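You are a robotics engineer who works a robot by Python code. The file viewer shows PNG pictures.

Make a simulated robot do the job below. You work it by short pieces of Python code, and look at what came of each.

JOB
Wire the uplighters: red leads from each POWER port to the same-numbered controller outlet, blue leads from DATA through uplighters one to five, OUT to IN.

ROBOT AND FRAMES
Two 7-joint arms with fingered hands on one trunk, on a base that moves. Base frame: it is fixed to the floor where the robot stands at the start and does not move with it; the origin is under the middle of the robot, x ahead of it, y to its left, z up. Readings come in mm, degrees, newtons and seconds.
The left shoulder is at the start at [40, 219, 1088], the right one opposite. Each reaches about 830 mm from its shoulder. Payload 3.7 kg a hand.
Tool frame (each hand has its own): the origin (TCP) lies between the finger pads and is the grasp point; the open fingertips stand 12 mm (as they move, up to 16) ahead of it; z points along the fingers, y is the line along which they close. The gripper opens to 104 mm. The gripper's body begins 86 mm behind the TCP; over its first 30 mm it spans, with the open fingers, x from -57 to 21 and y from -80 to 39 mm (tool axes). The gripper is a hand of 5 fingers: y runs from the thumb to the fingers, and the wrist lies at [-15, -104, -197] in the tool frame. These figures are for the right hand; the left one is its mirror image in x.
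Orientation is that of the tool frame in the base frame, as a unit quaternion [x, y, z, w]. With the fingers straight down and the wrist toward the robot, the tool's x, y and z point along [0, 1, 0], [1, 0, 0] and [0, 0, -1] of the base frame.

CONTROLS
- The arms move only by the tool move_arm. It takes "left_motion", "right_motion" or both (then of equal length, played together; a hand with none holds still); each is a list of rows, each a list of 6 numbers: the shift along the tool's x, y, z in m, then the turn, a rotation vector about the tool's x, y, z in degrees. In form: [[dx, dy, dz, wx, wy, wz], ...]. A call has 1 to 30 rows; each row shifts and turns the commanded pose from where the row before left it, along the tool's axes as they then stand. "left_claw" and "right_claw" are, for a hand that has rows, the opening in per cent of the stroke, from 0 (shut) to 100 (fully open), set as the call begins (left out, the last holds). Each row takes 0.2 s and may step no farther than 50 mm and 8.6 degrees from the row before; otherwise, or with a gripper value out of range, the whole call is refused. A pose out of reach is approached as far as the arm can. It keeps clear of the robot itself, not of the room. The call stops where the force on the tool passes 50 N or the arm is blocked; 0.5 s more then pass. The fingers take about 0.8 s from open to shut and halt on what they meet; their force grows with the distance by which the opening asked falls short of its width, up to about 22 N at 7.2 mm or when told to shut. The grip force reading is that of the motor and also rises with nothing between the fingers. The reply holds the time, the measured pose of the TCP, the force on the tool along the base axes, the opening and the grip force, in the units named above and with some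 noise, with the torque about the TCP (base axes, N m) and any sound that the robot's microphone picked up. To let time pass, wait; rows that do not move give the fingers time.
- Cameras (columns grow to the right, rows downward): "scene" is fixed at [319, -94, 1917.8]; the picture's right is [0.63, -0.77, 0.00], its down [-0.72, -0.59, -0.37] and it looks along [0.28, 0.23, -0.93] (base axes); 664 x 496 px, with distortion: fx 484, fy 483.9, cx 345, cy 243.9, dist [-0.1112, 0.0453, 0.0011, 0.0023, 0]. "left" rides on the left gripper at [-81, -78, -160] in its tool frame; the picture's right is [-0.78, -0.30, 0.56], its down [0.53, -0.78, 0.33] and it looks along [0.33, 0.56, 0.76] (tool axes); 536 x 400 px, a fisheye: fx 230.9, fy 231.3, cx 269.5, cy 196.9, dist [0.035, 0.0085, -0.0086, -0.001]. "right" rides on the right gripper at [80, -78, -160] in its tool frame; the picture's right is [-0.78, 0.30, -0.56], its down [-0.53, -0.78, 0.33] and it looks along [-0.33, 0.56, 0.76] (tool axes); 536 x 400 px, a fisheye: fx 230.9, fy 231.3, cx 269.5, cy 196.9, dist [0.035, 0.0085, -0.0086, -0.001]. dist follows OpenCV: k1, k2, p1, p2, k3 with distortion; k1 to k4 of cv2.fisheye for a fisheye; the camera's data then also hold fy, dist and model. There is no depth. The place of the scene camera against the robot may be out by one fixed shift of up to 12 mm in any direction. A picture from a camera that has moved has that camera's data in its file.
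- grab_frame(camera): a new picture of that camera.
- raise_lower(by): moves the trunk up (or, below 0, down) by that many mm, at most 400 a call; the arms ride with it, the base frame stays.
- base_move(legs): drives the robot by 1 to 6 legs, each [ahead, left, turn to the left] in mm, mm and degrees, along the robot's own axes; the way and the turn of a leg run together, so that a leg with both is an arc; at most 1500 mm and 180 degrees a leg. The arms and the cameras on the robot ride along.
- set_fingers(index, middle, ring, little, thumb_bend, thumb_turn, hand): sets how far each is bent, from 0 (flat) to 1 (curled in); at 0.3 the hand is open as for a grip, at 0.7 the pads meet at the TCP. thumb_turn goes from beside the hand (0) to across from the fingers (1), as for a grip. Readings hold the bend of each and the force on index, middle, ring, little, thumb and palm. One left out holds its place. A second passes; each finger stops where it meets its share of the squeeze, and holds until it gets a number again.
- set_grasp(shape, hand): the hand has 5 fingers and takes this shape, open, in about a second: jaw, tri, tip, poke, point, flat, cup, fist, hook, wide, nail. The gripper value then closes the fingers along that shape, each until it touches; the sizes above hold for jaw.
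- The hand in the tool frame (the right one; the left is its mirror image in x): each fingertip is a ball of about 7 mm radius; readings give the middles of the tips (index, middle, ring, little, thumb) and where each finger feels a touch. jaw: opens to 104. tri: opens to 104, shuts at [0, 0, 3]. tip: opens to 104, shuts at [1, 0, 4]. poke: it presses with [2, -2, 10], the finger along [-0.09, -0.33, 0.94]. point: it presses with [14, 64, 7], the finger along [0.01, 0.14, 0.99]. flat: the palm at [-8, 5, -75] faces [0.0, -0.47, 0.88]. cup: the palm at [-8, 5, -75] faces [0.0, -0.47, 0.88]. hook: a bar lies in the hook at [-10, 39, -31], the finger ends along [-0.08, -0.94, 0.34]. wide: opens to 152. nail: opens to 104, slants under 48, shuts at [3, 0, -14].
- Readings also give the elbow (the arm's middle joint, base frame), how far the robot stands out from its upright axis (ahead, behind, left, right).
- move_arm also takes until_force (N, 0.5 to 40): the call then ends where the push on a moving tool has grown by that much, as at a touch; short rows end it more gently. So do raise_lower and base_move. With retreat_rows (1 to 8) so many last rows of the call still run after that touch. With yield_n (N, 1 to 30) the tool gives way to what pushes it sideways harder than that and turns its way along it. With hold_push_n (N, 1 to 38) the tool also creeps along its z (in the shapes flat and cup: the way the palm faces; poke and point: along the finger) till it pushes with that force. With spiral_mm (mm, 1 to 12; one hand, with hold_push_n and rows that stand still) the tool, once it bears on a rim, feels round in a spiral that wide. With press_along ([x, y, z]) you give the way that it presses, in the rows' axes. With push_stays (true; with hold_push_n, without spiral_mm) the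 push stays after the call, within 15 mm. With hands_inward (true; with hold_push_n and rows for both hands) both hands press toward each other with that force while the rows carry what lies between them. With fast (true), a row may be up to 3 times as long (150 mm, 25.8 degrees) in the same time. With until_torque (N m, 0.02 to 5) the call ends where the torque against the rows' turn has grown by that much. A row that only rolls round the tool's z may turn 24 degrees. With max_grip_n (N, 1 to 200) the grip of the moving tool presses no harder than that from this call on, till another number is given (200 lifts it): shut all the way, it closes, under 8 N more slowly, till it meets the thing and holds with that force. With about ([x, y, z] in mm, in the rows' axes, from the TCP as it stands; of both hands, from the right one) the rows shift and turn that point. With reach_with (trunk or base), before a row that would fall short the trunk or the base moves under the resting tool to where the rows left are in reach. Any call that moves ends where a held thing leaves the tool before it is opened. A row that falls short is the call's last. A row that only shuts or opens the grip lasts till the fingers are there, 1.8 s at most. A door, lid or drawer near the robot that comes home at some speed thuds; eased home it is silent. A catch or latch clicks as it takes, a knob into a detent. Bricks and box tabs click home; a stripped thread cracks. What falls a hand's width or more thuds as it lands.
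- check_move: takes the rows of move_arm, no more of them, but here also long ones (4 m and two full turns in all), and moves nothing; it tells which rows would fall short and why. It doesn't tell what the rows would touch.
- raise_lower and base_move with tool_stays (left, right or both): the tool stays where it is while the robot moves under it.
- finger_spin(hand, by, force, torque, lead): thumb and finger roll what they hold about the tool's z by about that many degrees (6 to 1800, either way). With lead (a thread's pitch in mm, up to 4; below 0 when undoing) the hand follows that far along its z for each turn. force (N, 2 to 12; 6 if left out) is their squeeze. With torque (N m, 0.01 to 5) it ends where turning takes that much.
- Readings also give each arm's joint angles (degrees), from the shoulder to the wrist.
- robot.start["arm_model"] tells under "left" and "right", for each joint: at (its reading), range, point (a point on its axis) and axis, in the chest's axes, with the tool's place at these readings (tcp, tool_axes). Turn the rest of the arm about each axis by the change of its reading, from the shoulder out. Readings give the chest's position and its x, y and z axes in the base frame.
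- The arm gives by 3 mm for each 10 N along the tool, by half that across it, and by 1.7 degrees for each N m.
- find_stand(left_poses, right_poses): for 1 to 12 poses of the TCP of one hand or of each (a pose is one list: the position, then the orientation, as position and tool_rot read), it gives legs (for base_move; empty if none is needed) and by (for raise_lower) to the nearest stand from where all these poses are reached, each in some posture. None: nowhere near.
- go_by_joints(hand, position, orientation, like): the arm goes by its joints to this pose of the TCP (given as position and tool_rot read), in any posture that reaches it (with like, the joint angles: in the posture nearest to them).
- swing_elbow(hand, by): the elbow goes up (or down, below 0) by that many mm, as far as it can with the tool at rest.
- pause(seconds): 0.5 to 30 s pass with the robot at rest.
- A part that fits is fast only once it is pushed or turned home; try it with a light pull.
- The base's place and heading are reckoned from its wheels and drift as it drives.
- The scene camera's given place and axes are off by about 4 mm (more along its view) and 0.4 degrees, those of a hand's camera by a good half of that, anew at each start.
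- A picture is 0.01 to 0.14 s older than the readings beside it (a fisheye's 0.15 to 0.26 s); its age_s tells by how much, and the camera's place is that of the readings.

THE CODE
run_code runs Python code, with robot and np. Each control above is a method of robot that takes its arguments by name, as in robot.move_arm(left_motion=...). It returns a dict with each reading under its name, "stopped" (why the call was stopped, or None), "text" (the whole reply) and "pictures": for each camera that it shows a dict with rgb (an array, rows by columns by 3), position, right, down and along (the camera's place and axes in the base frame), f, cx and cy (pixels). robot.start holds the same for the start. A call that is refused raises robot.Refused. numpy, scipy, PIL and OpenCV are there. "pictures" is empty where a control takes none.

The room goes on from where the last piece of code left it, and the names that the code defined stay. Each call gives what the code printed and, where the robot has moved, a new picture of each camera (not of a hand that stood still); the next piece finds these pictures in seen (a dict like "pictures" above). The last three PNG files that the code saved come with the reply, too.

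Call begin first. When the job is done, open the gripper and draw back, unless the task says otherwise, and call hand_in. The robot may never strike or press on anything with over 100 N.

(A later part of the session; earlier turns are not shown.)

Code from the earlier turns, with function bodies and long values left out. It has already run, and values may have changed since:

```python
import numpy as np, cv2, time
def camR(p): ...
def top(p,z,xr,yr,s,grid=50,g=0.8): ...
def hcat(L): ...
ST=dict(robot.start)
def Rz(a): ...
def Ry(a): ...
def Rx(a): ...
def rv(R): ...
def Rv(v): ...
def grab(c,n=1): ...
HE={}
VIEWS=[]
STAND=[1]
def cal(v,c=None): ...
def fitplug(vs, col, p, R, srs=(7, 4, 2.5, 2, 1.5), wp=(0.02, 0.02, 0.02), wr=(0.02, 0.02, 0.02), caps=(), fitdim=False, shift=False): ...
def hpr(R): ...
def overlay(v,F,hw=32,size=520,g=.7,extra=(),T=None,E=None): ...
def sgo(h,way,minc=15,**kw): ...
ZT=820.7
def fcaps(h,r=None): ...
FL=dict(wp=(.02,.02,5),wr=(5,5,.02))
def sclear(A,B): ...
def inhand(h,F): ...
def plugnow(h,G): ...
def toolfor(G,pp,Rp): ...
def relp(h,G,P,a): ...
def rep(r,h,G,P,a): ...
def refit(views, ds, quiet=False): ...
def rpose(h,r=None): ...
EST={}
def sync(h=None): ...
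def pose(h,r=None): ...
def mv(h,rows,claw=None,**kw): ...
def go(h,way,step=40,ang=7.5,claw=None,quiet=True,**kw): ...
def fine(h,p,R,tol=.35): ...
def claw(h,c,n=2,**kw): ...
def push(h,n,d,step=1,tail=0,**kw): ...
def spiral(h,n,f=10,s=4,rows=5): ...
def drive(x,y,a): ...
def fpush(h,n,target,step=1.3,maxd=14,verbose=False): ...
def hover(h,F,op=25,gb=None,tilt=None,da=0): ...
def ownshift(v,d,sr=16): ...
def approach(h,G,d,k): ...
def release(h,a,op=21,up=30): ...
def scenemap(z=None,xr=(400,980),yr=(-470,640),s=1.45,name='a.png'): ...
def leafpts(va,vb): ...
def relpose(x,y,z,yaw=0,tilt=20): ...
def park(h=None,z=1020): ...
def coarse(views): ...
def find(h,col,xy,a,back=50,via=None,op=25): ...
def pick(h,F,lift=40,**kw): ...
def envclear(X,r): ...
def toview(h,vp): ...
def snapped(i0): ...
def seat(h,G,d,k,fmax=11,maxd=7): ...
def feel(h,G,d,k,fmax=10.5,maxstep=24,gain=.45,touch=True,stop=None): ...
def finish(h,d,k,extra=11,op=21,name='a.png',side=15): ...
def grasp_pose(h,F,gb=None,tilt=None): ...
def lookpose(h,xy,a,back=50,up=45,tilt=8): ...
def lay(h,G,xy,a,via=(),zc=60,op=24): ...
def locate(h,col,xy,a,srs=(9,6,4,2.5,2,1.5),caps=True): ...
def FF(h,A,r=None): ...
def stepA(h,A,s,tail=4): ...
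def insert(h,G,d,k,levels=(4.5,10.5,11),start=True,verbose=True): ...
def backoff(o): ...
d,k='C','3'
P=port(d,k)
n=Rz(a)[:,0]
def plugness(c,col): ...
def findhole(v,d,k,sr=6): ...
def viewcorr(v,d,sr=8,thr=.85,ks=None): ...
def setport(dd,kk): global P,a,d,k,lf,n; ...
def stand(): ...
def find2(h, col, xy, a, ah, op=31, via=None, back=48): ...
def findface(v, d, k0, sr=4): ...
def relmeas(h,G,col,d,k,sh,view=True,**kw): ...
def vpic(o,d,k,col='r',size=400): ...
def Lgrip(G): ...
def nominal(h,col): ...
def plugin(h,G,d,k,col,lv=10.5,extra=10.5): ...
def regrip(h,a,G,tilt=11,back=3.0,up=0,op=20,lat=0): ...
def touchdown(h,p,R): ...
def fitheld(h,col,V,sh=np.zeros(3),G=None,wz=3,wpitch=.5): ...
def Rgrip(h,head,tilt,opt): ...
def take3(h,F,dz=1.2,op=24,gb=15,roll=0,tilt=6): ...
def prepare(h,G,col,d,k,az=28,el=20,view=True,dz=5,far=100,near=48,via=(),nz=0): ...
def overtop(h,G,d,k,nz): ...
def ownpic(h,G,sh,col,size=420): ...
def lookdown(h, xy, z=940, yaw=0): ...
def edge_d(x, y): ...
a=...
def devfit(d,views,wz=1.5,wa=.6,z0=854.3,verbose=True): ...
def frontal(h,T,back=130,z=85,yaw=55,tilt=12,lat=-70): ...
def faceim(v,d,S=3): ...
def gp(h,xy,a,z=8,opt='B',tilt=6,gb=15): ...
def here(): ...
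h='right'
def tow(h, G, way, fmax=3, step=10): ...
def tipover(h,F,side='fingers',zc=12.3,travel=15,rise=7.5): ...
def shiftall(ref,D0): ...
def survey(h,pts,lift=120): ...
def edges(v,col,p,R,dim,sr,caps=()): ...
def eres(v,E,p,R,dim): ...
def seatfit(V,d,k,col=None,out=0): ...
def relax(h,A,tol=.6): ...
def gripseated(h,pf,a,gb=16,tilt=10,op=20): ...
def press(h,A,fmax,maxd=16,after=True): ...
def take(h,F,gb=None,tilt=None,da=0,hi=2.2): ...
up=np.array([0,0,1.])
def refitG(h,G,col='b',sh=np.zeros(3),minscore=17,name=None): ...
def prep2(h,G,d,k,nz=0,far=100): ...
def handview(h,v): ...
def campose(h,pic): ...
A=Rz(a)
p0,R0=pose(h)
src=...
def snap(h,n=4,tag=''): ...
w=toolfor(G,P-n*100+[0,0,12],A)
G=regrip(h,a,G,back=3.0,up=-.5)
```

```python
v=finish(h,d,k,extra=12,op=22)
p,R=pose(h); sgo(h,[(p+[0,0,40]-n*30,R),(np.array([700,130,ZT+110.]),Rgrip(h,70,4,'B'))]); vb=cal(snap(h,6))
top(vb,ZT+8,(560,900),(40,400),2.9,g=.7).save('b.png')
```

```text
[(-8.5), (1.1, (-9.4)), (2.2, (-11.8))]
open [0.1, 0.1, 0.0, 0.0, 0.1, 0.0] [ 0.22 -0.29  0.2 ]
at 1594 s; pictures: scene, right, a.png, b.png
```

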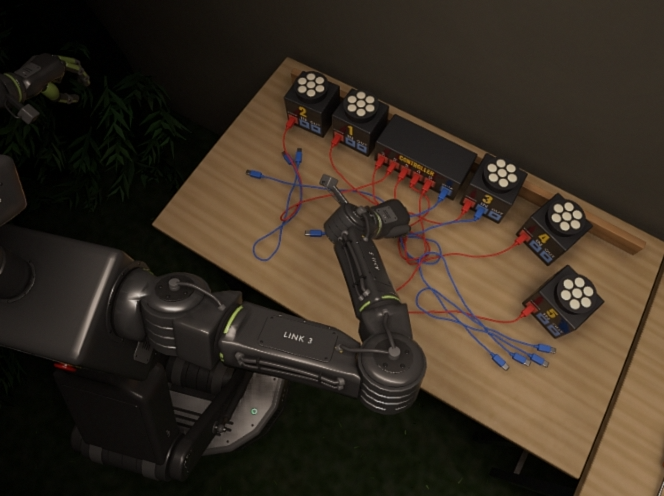

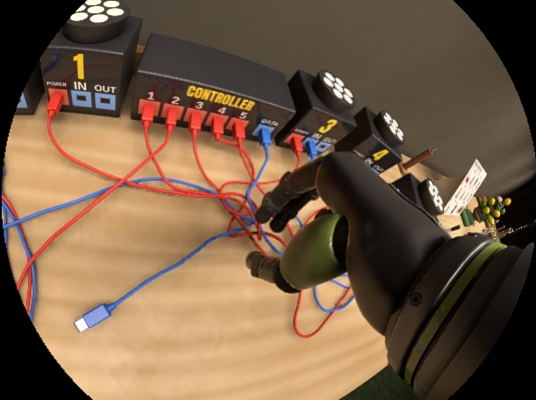

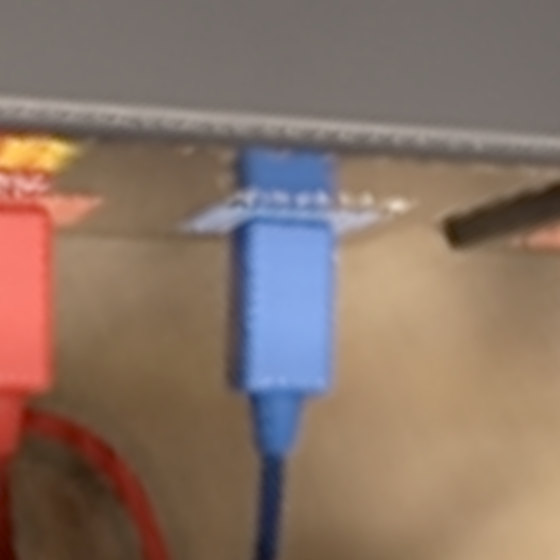

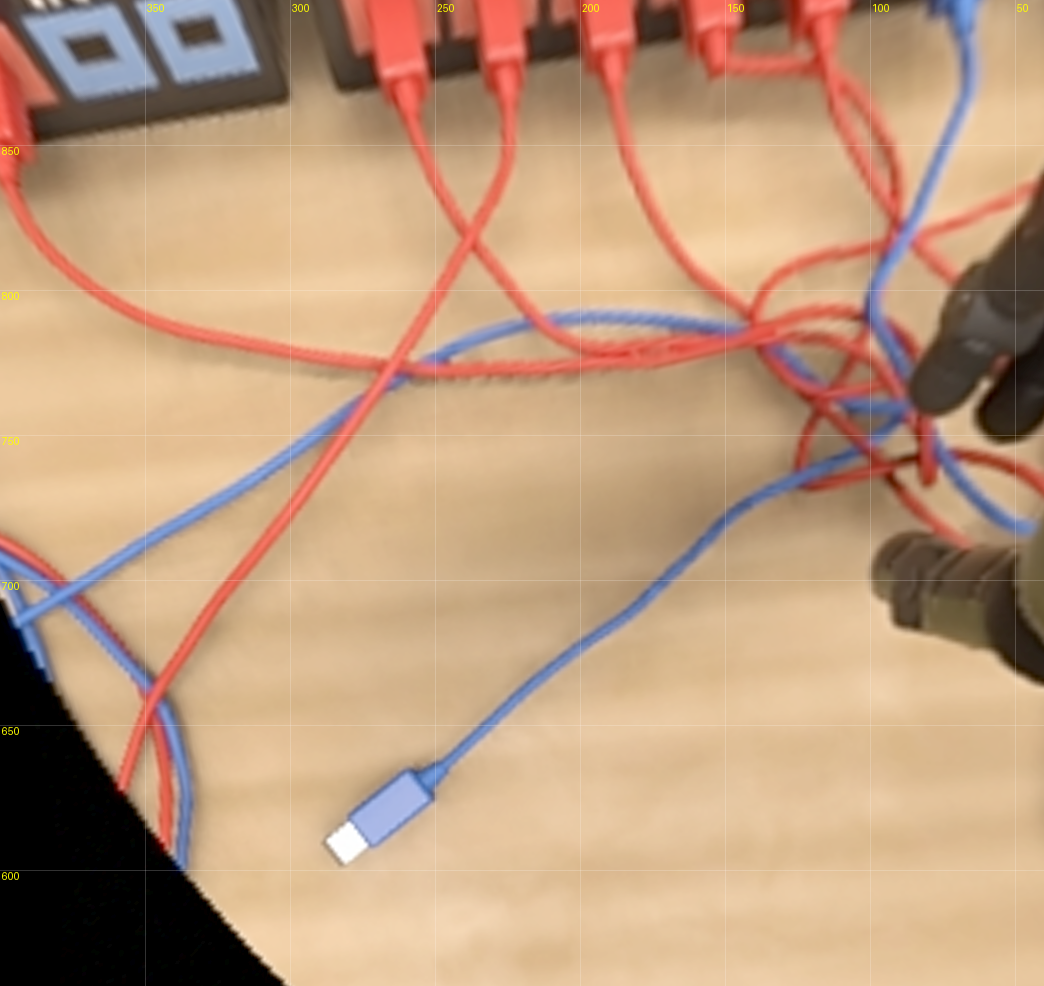

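```python
F=find(h,'b',(613,275),128,via=[(np.array([660,190,ZT+130.]),Rgrip(h,100,8,'B'))],op=25); print(F['ok'],F['p'],hpr(F['R']),stand())
if F['ok']:
    G=pick(h,F,lift=45,gb=16)
    G,I=refitG(h,G,name='b.png')
    setport('1','I')
    ok=tow(h,G,[(680,290,70,85),(730,320,65,40)],fmax=2.5)
```

```text
plug [612.64 277.15 826.86] 128.2 [(54, 60)] 0.17
plug [611.9  277.12 826.85] 128.3 [(41, 70)] 0.15
True [611.9  277.12 826.85] [128.26  -0.     0.  ] (151.4, 393.1, 27.0, 1221.2)
touch z 832.2 aim 832.7 [0.1, 0.0, 0.0, 0.0, 0.6, 0.0]
grip w 11.3 [10.2, 8.7, 0.0, 0.1, 18.9, 0.1] [[8.3, 8.0, 3.4], [-8.8, 8.4, 3.6], None, None, [0.3, -6.3, 3.3]]
lifted [10.0, 8.7, 0.1, 0.1, 18.8, 0.0] [0.3, 0.7, 0.9]
  scores [(18, 3.3), (18, 3.1), (17, 2.8), (17, 3.4)]
refit score 19 d [-1.64 -0.65 -0.04] [ 3.33 -0.18  0.08] L 14.4 used
at [679. 291. 891.] F [ 0.06 -0.07 -0.44] [10.4, 9.3, 0.0, 0.0, 19.6, 0.0] None
at [730. 321. 885.] F [ 0.39 -0.18 -0.2 ] [10.9, 8.7, 0.0, 0.0, 19.4, 0.0] None
at 1615 s; pictures: scene, right, a.png, b.png
```

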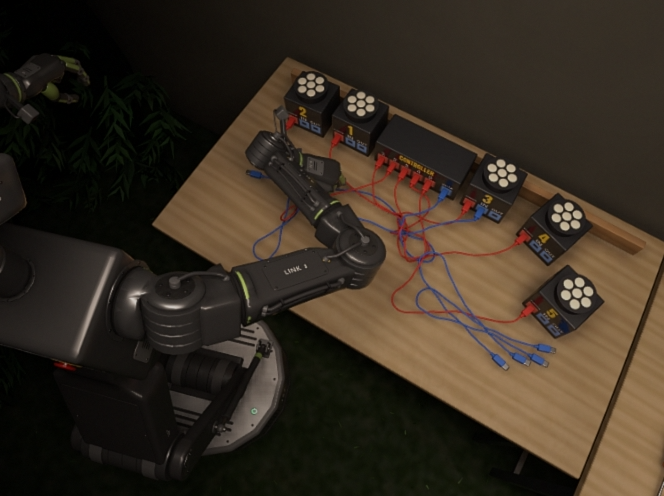

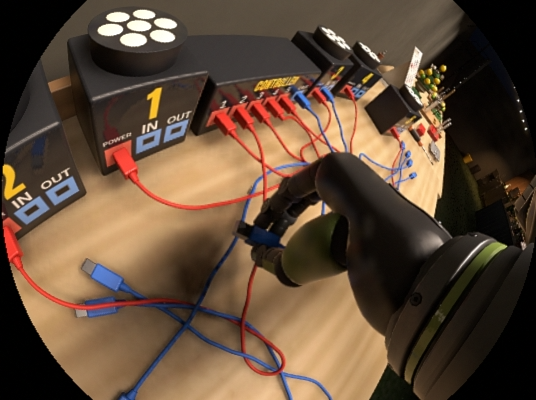

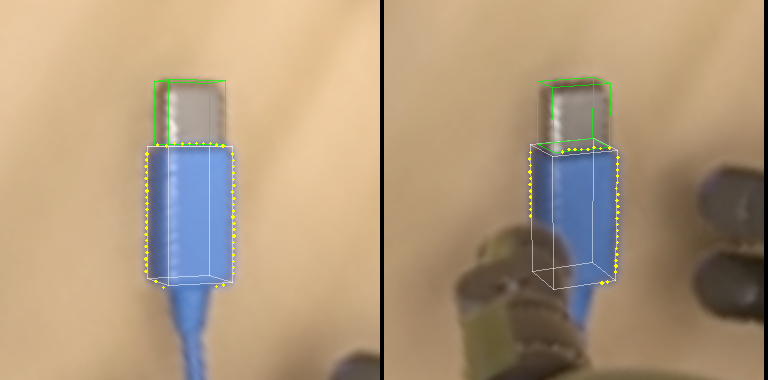

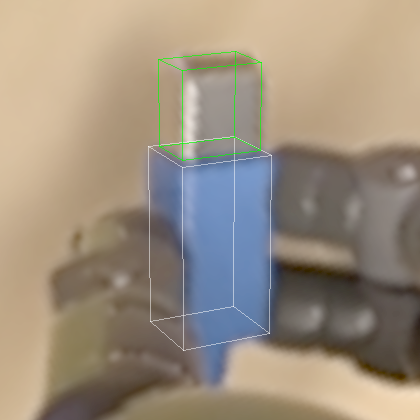

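```python
G,sh=prep2(h,G,'1','I',nz=0)
```

```text
at [765. 340. 864.] F [ 0.12 -0.2  -0.07] [10.7, 8.8, 0.0, 0.1, 19.3, 0.0] None
  cam shift [ 2.27 -0.35 -0.08] [('I', 0.87), ('O', 0.86)] res 0.09
  scores [(17, -0.6), (17, -0.7), (16, -0.8), (16, -0.7)]
refit score 17 d [-1.92  0.53  0.03] [-0.6   0.15 -0.01] L 12.5 used
F [ 0.05 -0.06 -0.05]
  scores [(21, -0.5), (21, -0.4), (21, -0.5), (20, -0.4)]
refit score 21 d [ 2.06 -0.18 -0.05] [-0.5  -0.25 -0.05] L 14.6 kept old
at 1622 s; pictures: scene, right, a.png
```

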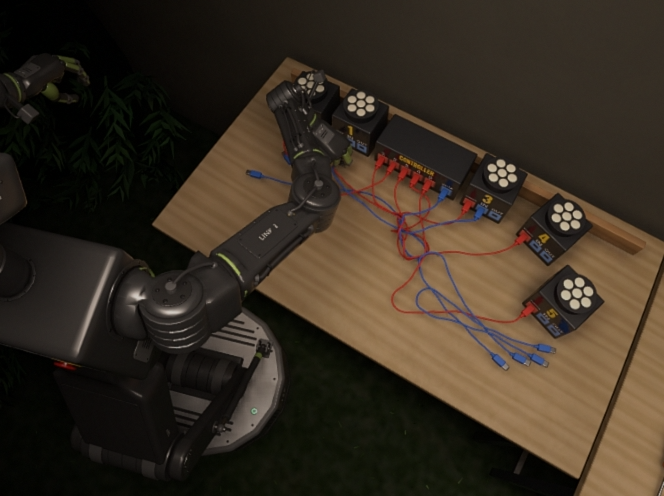

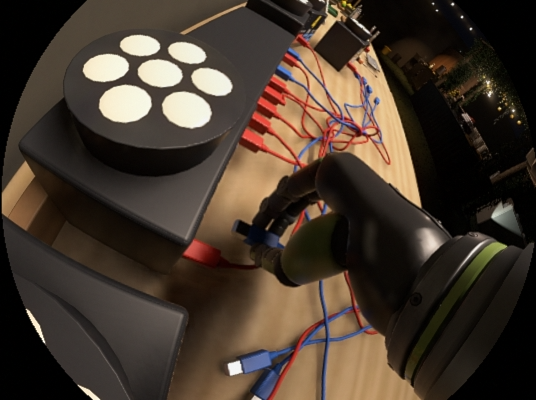

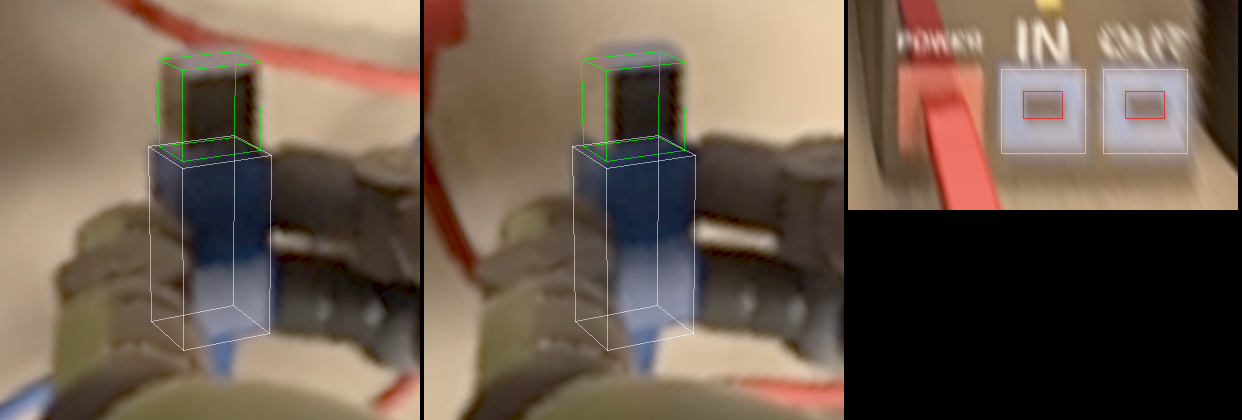

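```python
A=Rz(a); G=(G[0]+G[1]@[1,0,0],G[1])
ok=insert(h,G,d,k,levels=(4.5,7))
print(relp(h,G,P,a))
```

```text
-13.2:(0.2 -0.1 -0.2) -11.9:(-0.1 -0.6 -1.2) -10.6:(-2.0 -2.1 -1.7) -9.3:(-3.0 -2.3 -1.9) -8.5:(-3.7 -1.2 -1.3) -7.7:(-4.5 -2.6 -1.0) -6.9:(-3.6 -1.8 -1.5) -6.1:(-4.1 -1.8 -0.8) -5.3:(-4.4 -1.3 -1.1) -4.5:(-5.5 -1.7 -1.1) RELAX -7.1:(-1.7 -1.6 -2.3) -7.8:(0.6 -1.5 -2.8) -7.8,-0.7,-1.5:(1.1 0.5 -0.7) -7.8,-0.4,-2.0:(-0.2 0.0 0.5) 
 -6.5:(-3.5 -1.0 0.7) -5.2:(-4.1 -1.0 0.7) -3.9:(-5.8 -1.3 1.0) -3.1:(-6.2 -1.2 1.1) -2.3:(-7.3 -0.4 0.7)
snap [] [10.7, 8.9, 0.0, 0.0, 19.0, 0.0] T [0.03 0.04 0.02]
[-3.47 -0.69 -1.62]
at 1648 s; pictures: scene, right
```

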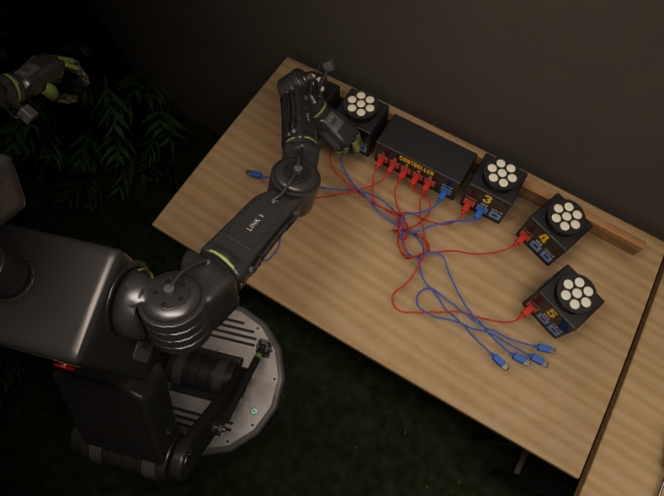

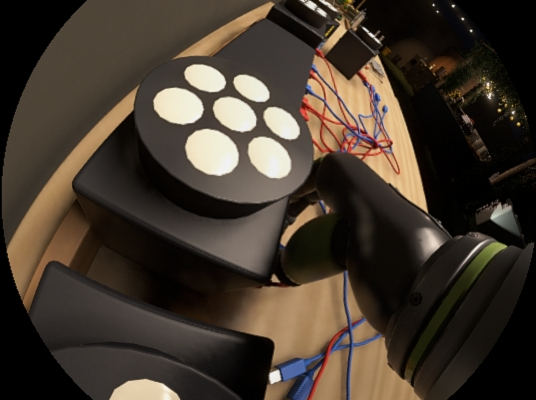

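```python
fpush(h,n,-.8); print(relp(h,G,P,a))
G=regrip(h,a,G,back=2.5,up=0)
ok=press(h,A,14)
if ok: v=finish(h,d,k,extra=11.5,op=20)
```

```text
[-7.15 -0.29 -1.61]
open [0.0, 0.0, 0.0, 0.1, 2.2, 0.0]
regrip [10.0, 11.0, 0.0, 0.0, 20.3, 0.0] [[8.8, 8.0, 3.3], [-7.4, 7.7, 3.2], None, None, [-0.1, -6.9, 1.9]] [-0.47 -0.96  0.14]
   !! heard: snap
2.0:(-5.6 -1.7 0.3) 4.0:(-7.9 -2.1 0.8) 6.0:(-9.4 -1.3 1.3) 7.6:(-11.3 -1.0 1.1) 8.6:(-8.3 -1.3 1.1)
snap [(1663.1, 'snap')] [11.4, 10.9, 0.1, 0.0, 20.8, 0.0] T [-0.02  0.02  0.01]
   [(-8.0), (1.1, (-8.4)), (2.2, (-10.4))]
open [0.1, 0.0, 0.0, 0.1, 2.0, 0.0] [-0.69 -1.25  0.35]
at 1673 s; pictures: scene, right, a.png
```

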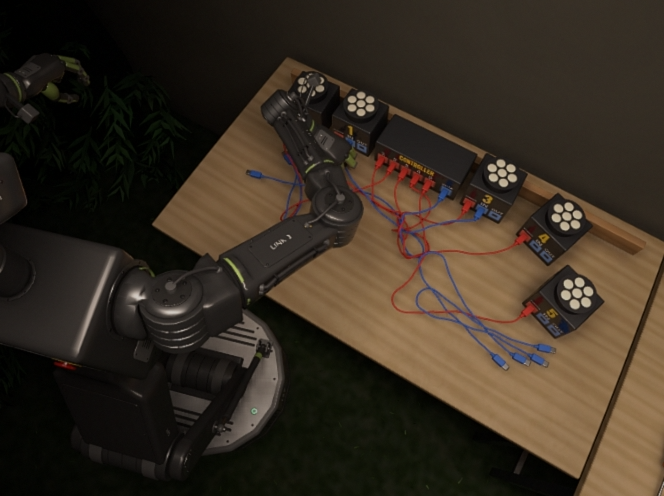

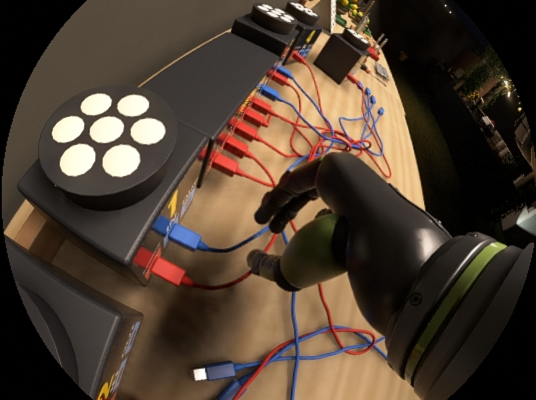

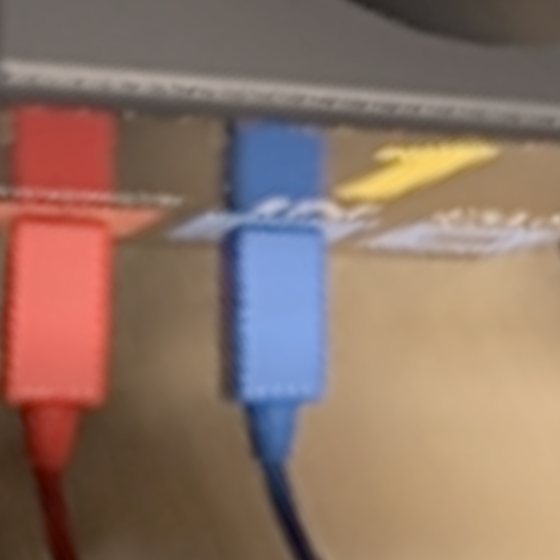

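```python
p,R=pose(h); sgo(h,[(p+[0,0,30]-n*30,R),(np.array([735,385,ZT+60.]),Rgrip(h,55,2,'B'))]); va=cal(snap(h,8))
sgo(h,[(np.array([715,400,ZT+60.]),Rgrip(h,100,2,'B'))]); vb=cal(snap(h,8))
print(va['position'],vb['position'])
hcat([top(v,ZT+8,(670,830),(385,525),4.5,g=.6,grid=20) for v in (va,vb)]).save('a.png')
```

```text
[ 708.55  492.43 1038.7 ] [ 621.43  458.82 1037.76]
at 1677 s; pictures: scene, right, a.png
```

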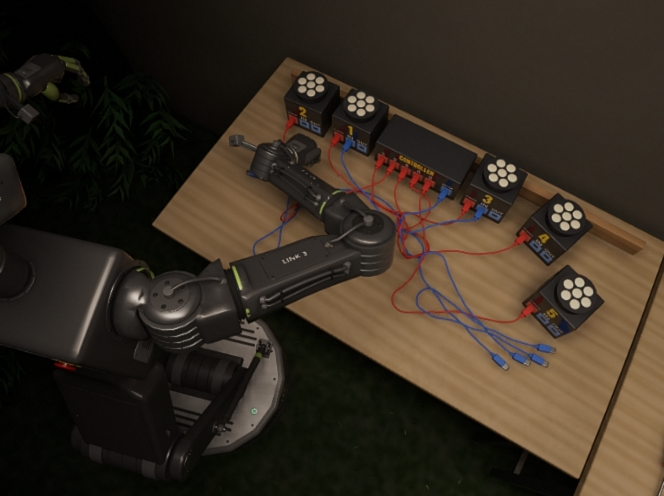

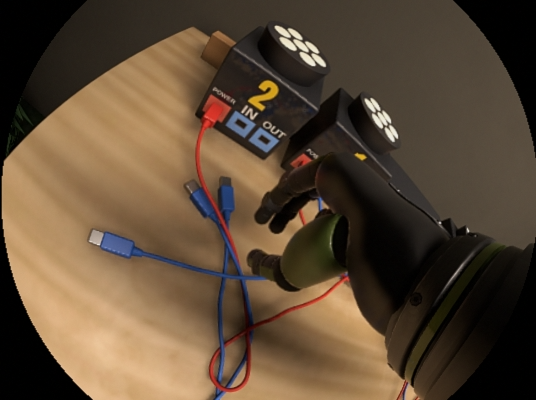

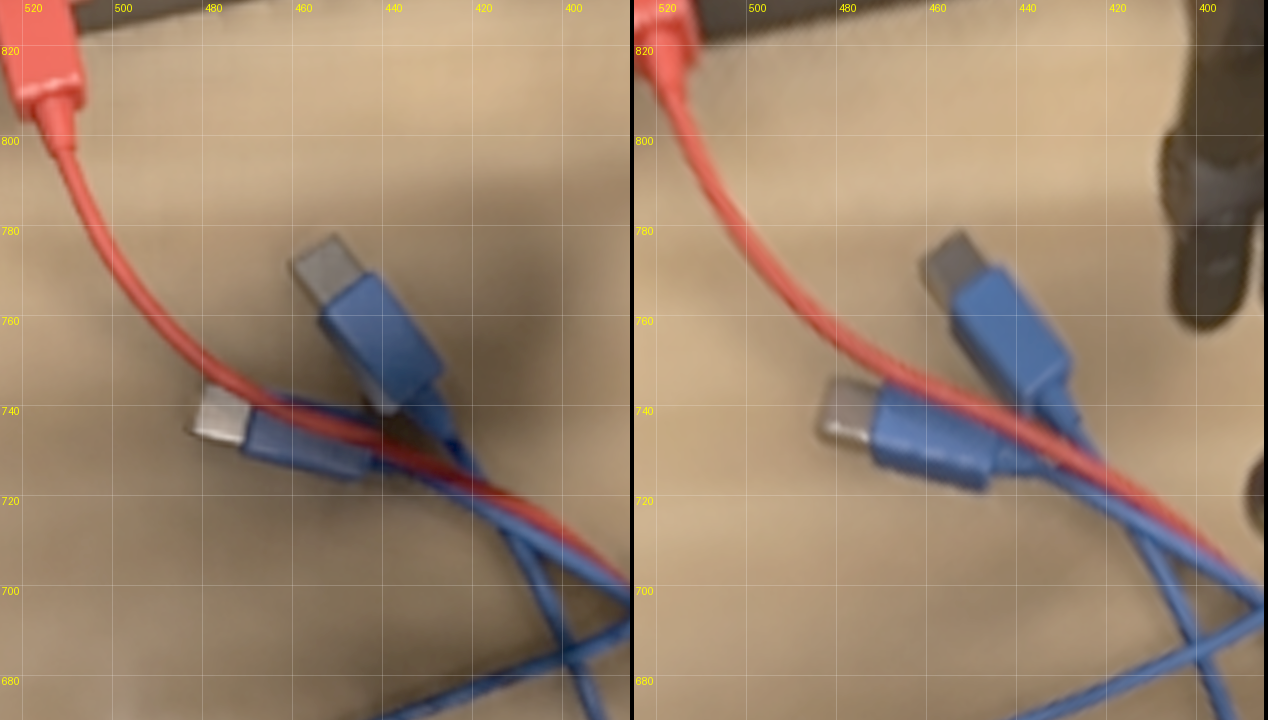

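```python
w=lookpose(h,(764,448),35,back=45,tilt=10); sgo(h,[(w[0]+[0,0,20],w[1]),w],minc=3)
Fa=locate(h,'b',(764,448),35,srs=(4,2.5,2,1.5))
claw(h,23,2)
F1=dict(Fa); p,R=grasp_pose(h,Fa,gb=1); sgo(h,[(p+[0,0,24],R)],minc=3); fine(h,p+[0,0,24],R)
F=locate(h,'b',Fa['p'],hpr(Fa['R'])[0],srs=(3,2.5,2,1.5))
hcat([overlay(x['v'],x,E=x['Es'][0],size=450,hw=40,g=.6) for x in (Fa,F)]).save('a.png')
```

```text
plug [763.51 451.   826.84] 37.7 [(49, 68)] 0.35
plug [764.53 448.38 826.85] 38.6 [(28, 66)] 0.11
at 1683 s; pictures: scene, right, a.png
```

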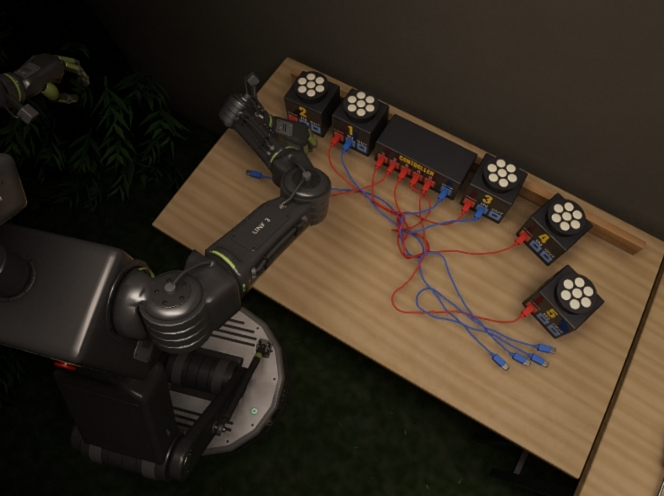

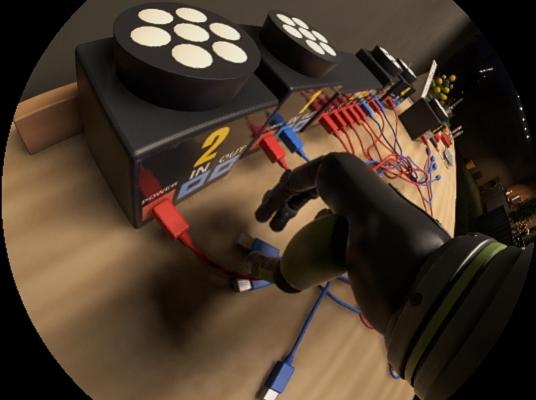

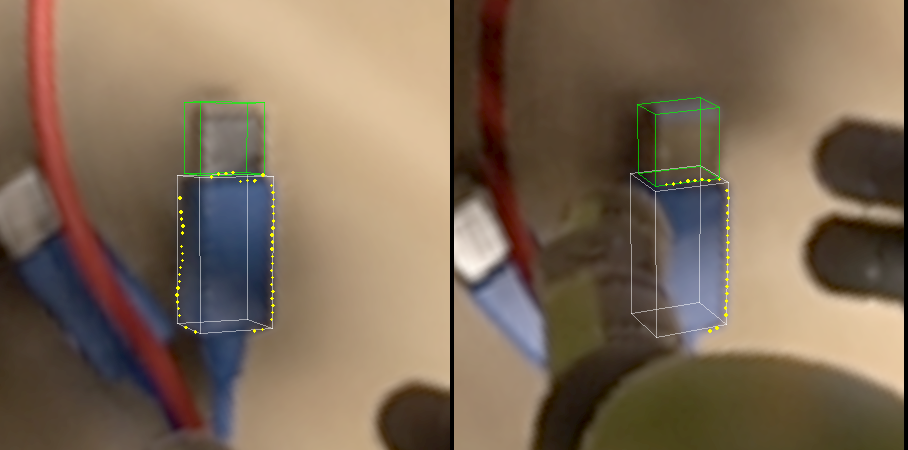

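```python
F['p']=np.array([764.2,449.2,826.85]); F['R']=Rz(37.5)
_,G=take(h,F,gb=1.5,hi=3); G=(G[0]-G[1][:,0]*14,G[1])
p,R=pose(h); go(h,[(p+[0,0,8],R)],step=4); print(ST[h+'_finger forces'])
ok=tow(h,G,[(778,432,14,20),(785,408,13,5)],fmax=2.5)
w=toolfor(G,np.array([785,408,ZT+6.1]),Rz(5)); r=go(h,[(w[0]-up*3,w[1])],step=1,until_force=1.2); claw(h,25,3); p,R=pose(h); go(h,[(p+up*30-Rz(5)[:,0]*25,R)],step=8)
v=cal(snap(h,6)); top(v,ZT+8,(670,830),(350,525),4.5,g=.6,grid=20).save('a.png')
```

```text
touch z 833.1 aim 832.7 [0.0, 0.0, 0.0, 0.0, 0.3, 0.0]
grip w 7.4 [10.7, 10.6, 0.0, 0.0, 21.4, 0.1] [[9.9, 5.3, 3.5], [-9.4, 7.0, 4.0], None, None, [-0.4, -8.0, 3.1]]
[10.8, 10.5, 0.0, 0.0, 21.4, 0.1]
at [778. 432. 834.] F [-0.49  0.09 -0.2 ] [10.7, 10.5, 0.0, 0.1, 21.1, 0.0] None
at [785. 408. 833.] F [-0.34  0.06 -0.26] [10.7, 10.4, 0.1, 0.0, 21.2, 0.0] None
at 1705 s; pictures: scene, right, a.png
```

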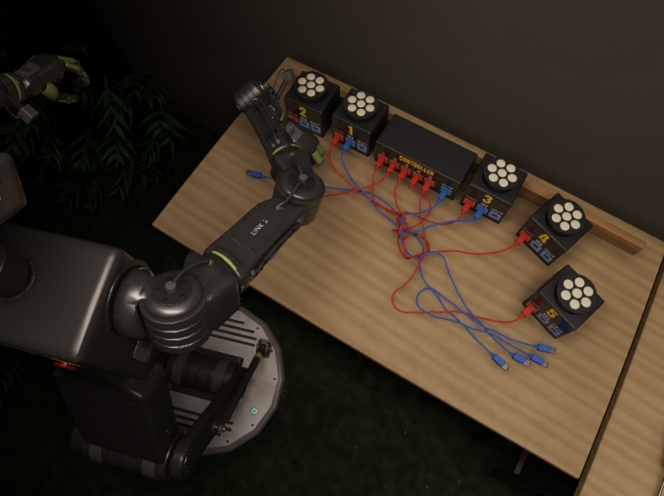

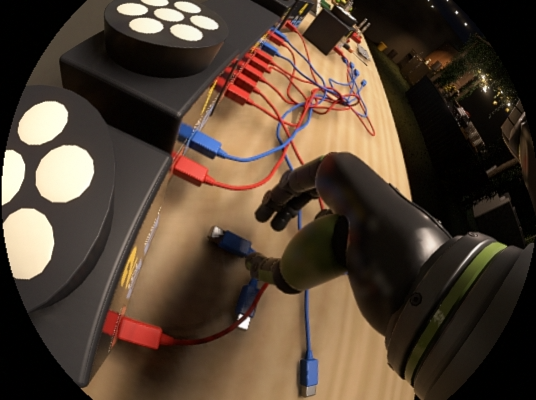

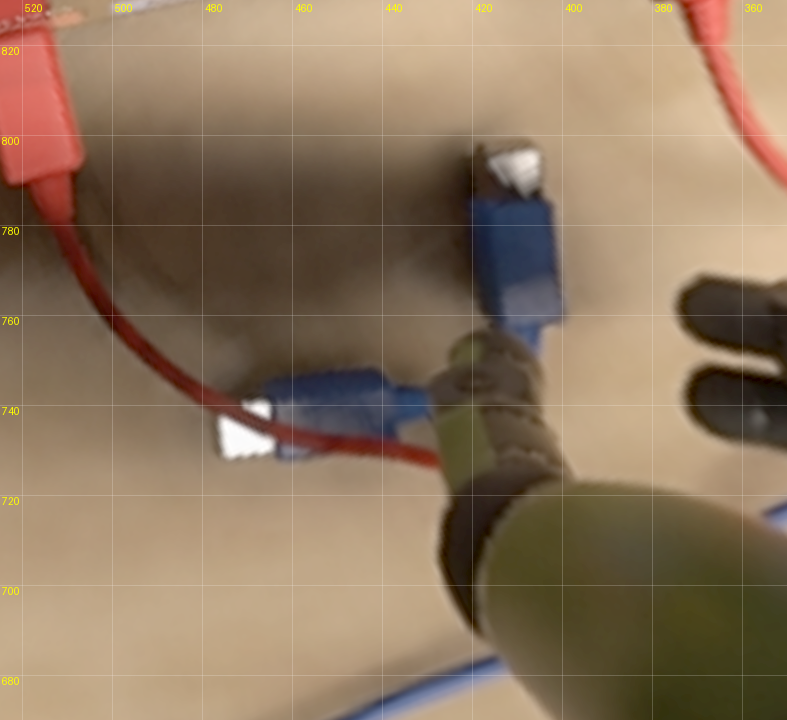

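```python
Fa=fitplug([v],'b',[785,410,ZT+6.15],Rz(5),srs=(5,4,2.5,2,1.5),caps=fcaps(h),**FL); Fa['v']=v; print(Fa['p'],hpr(Fa['R']),Fa['n'])
F=hover(h,Fa,op=25)
hcat([overlay(x['v'],x,E=x['Es'][0],size=450,hw=40,g=.5) for x in (Fa,F)]).save('a.png')
```

```text
[785.38 410.99 826.84] [ 6.36  0.   -0.  ] [(34, 68)]
plug [785.88 409.39 826.85] 6.1 [(30, 67)] 0.23
at 1707 s; pictures: scene, right, a.png
```

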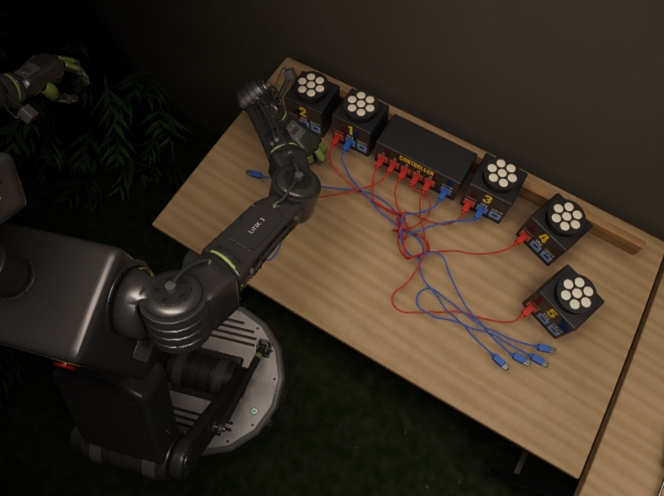

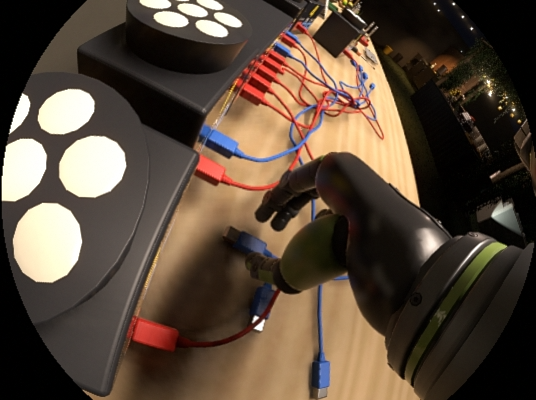

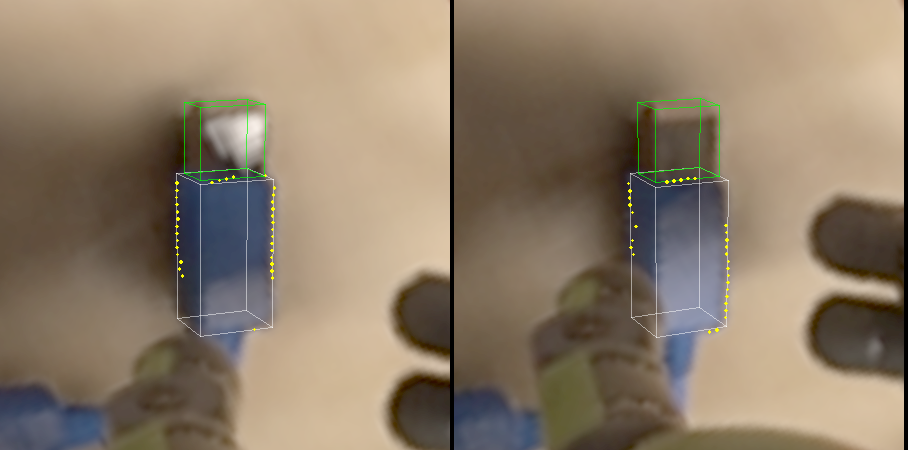

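```python
F['p']=np.array([785.7,409.9,826.85])
G=pick(h,F,lift=40,gb=16)
G,I=refitG(h,G,name='b.png')
setport('1','O'); A=Rz(a)
ok=tow(h,G,[(770,360,52,8)],fmax=2.5)
G,sh=prep2(h,G,'1','O',nz=8)
```

```text
touch z 832.7 aim 832.7 [0.0, 0.1, 0.1, 0.1, 0.3, 0.1]
grip w 9.4 [10.3, 10.6, 0.0, 0.0, 20.7, 0.0] [[7.9, 7.1, 4.7], [-7.9, 7.3, 4.1], None, None, [-0.2, -7.6, 2.5]]
lifted [10.3, 10.3, 0.0, 0.1, 20.6, 0.1] [-0.1, -0.9, -0.8]
  scores [(16, -1.6), (16, -0.7), (16, -1.0), (16, 0.4)]
refit score 16 d [-1.8  -0.62 -0.01] [-1.55 -0.04 -0.01] L 14.3 kept old
at [770. 360. 872.] F [ 0.39 -0.18 -0.11] [10.4, 10.2, 0.0, 0.0, 20.7, 0.0] None
at [769. 307. 864.] F [0.07 0.2  0.13] [10.5, 10.0, 0.0, 0.0, 20.4, 0.1] None
  cam shift [0.5  0.42 0.  ] [('O', 0.91)] res 0.01
  scores [(12, -4.2), (11, -2.8), (11, -3.7), (11, -3.7)]
refit score 12 d [-1.44 -0.89  0.01] [-4.21  0.03  0.01] L 14.7 kept old
F [ 0.07 -0.05 -0.17]
  scores [(13, -2.5), (12, -2.1), (12, -1.6), (12, -2.0)]
refit score 14 d [-2.11 -0.36  0.  ] [-2.49  0.    0.  ] L 14.0 kept old
at 1732 s; pictures: scene, right, b.png, a.png
```

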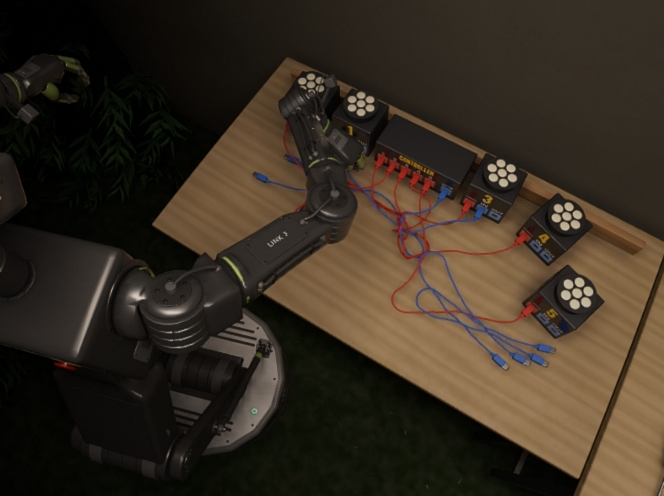

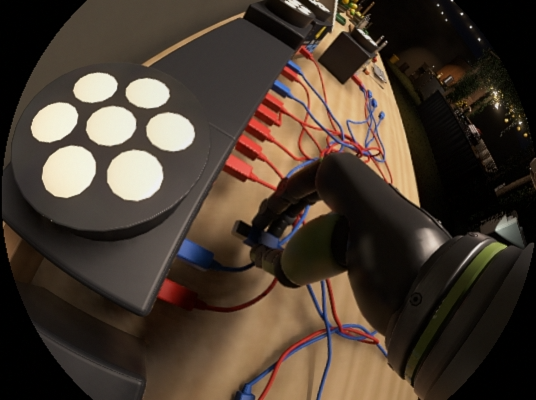

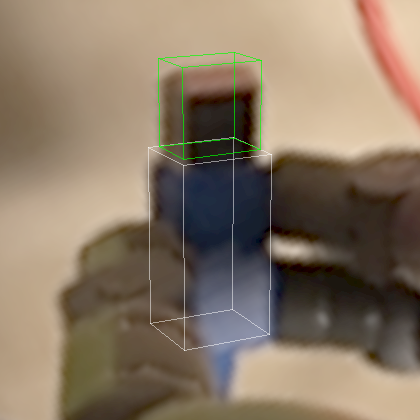

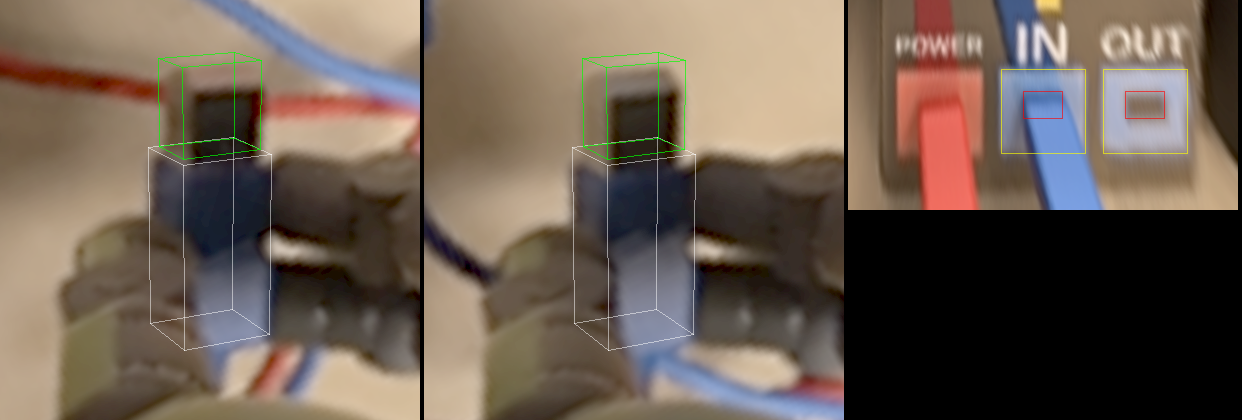

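```python
G=(G[0]+G[1]@[-1.8,-.4,0],G[1]@Rz(-1))
overtop(h,G,d,k,8)
ok=insert(h,G,d,k,levels=(4.5,7))
print(relp(h,G,P,a))
```

```text
-13.4:(-0.8 -0.2 0.1) -12.1:(-0.9 -0.1 -1.0) -10.8:(-2.5 0.6 -1.6) -10.0:(-3.1 -0.3 -1.0) -9.2:(-3.6 -0.3 -0.7) -8.4:(-2.7 -0.1 -0.9) -7.6:(-2.5 1.2 -0.8) -6.8:(-2.1 0.7 -0.8) -6.0:(-3.0 0.2 -0.2) -5.2:(-4.3 -1.1 -0.8) -4.4:(-5.5 -0.9 -0.4) RELAX -7.0:(-1.3 -1.8 -1.5) -7.5:(0.4 -1.1 -1.0) -7.5,-0.8,-1.0:(1.4 0.4 -0.3) 
 -6.2:(-1.5 0.4 0.0) -4.9:(-2.5 0.8 0.2) -3.6:(-4.3 0.0 0.0) -2.3:(-6.5 -0.5 0.2) -1.5:(-7.5 -0.8 0.6)
snap [] [11.3, 10.2, 0.1, 0.0, 20.4, 0.0] T [-0.03  0.02 -0.05]
[-2.98 -0.44 -0.7 ]
at 1760 s; pictures: scene, right
```

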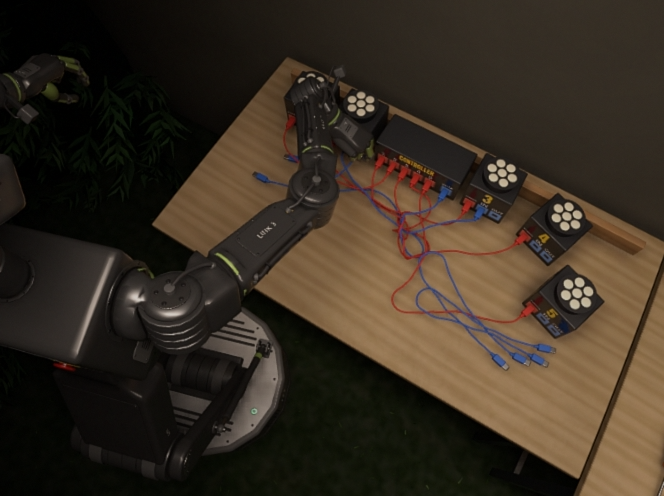

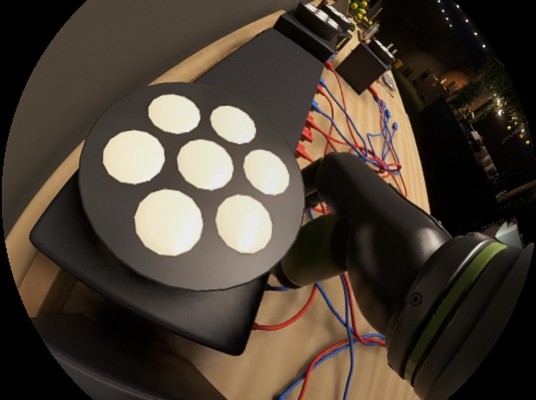

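```python
fpush(h,n,-.8); print(relp(h,G,P,a))
G=regrip(h,a,G,back=2.2,up=0)
ok=press(h,A,14)
if ok:
    v=finish(h,d,k,extra=11.5,op=20)
    p,R=pose(h); sgo(h,[(p+[0,0,30]-n*30,R),(np.array([730,380,ZT+70.]),Rgrip(h,65,2,'B'))]); va=cal(snap(h,8))
    top(va,ZT+8,(600,840),(340,580),3.6,g=.6,grid=20).save('b.png')
```

```text
[-6.7  -0.42 -0.7 ]
open [0.1, 0.1, 0.0, 0.0, 0.8, 0.0]
regrip [9.8, 9.9, 0.1, 0.1, 21.1, 0.0] [[10.6, 6.0, 2.9], [-10.2, 6.4, 3.4], None, None, [0.2, -9.5, 2.6]] [0.26 0.45 0.08]
   !! heard: snap
2.0:(-2.2 1.0 0.0) 4.0:(-6.2 0.1 0.5) 6.0:(-10.5 -0.7 1.2) 7.2:(-11.9 -0.7 1.3) 8.0:(-7.4 0.8 1.2)
snap [(1774.9, 'snap')] [10.1, 11.2, 0.1, 0.0, 21.8, 0.0] T [-0.    0.05  0.04]
   [(-8.7), (1.1, (-10.8)), (1.6, (-10.1)), (2.2, (-10.1))]
open [0.1, 0.0, 0.0, 0.0, 0.9, 0.1] [ 0.62 -0.01  0.61]
at 1790 s; pictures: scene, right, a.png, b.png
```

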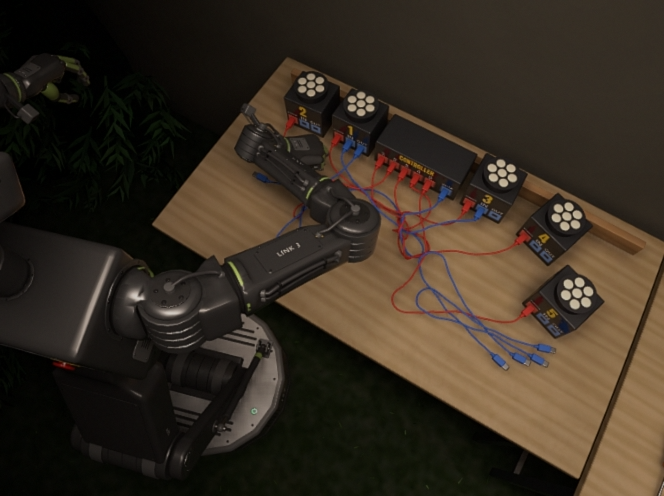

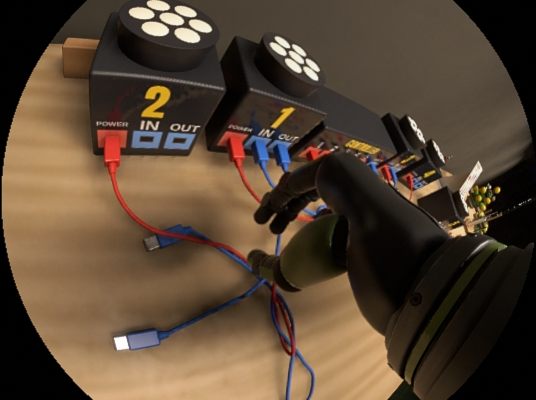

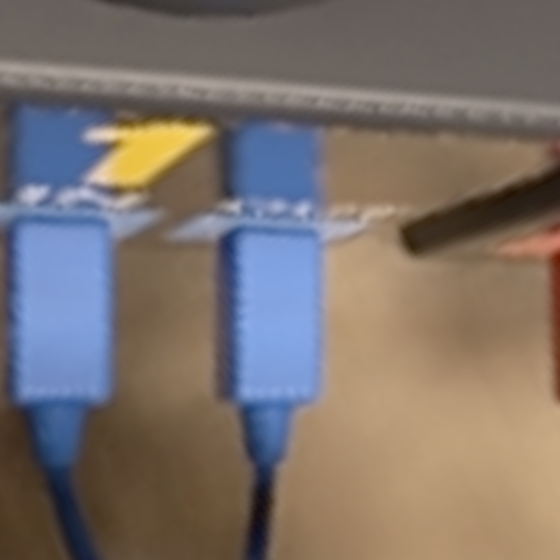

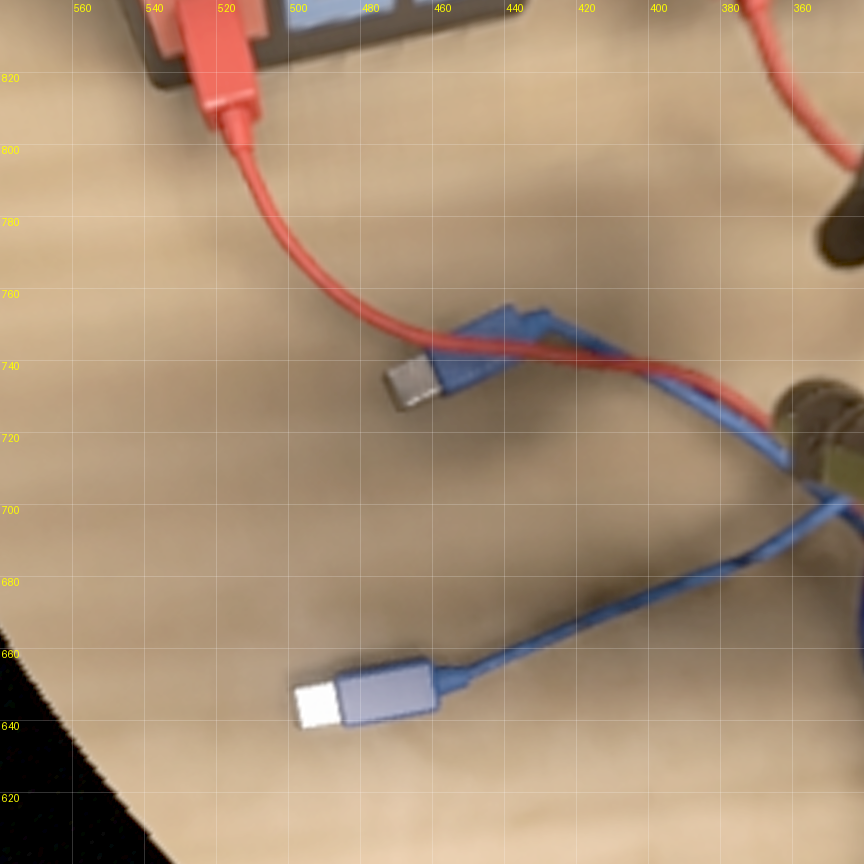

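```python
claw(h,55,4); T=np.array(ST[h+'_fingertips']); print(T)
Fa=fitplug([va],'b',[736,459,ZT+6.15],Rz(115),srs=(4,2.5,2,1.5),**FL); print(Fa['p'],hpr(Fa['R']),Fa['n'])
tip=Fa['p']+Fa['R'][:,0]*7; 
R=Rz(75)@Rx(-16)@Rz(-75)@Rgrip(h,75,2,'B'); print((T@R.T).round(1))
pt=np.r_[tip[:2],ZT+10.2+7]-R@T[4]
sgo(h,[(pt+up*40,R),(pt+up*14,R)],minc=3); fine(h,pt+up*14,R)
v=cal(snap(h,8)); F=fitplug([v],'b',Fa['p'],Fa['R'],srs=(4,2.5,2,1.5),caps=fcaps(h),**FL); print(F['p'],hpr(F['R']),F['n'])
hcat([overlay(va,Fa,E=Fa['Es'][0],size=450,hw=40,g=.5),overlay(v,F,E=F['Es'][0],size=450,hw=40,g=.5)]).save('a.png')
```

```text
[[  9.   35.1   3.7]
 [ -8.8  35.7   5. ]
 [-25.8  -6.7 -55.5]
 [-37.   -8.4 -61.9]
 [  0.4 -36.7   3.1]]
[736.94 460.46 826.85] [114.76  -0.     0.  ] [(35, 66)]
[[ 35.6  -0.1   7.6]
 [ 32.1 -17.5   6. ]
 [-29.6 -20.8  49.8]
 [-35.9 -30.9  55. ]
 [-32.7   9.3 -14.3]]
[737.53 460.74 826.85] [114.9  -0.    0. ] [(1, 68)]
at 1793 s; pictures: scene, right, a.png
```

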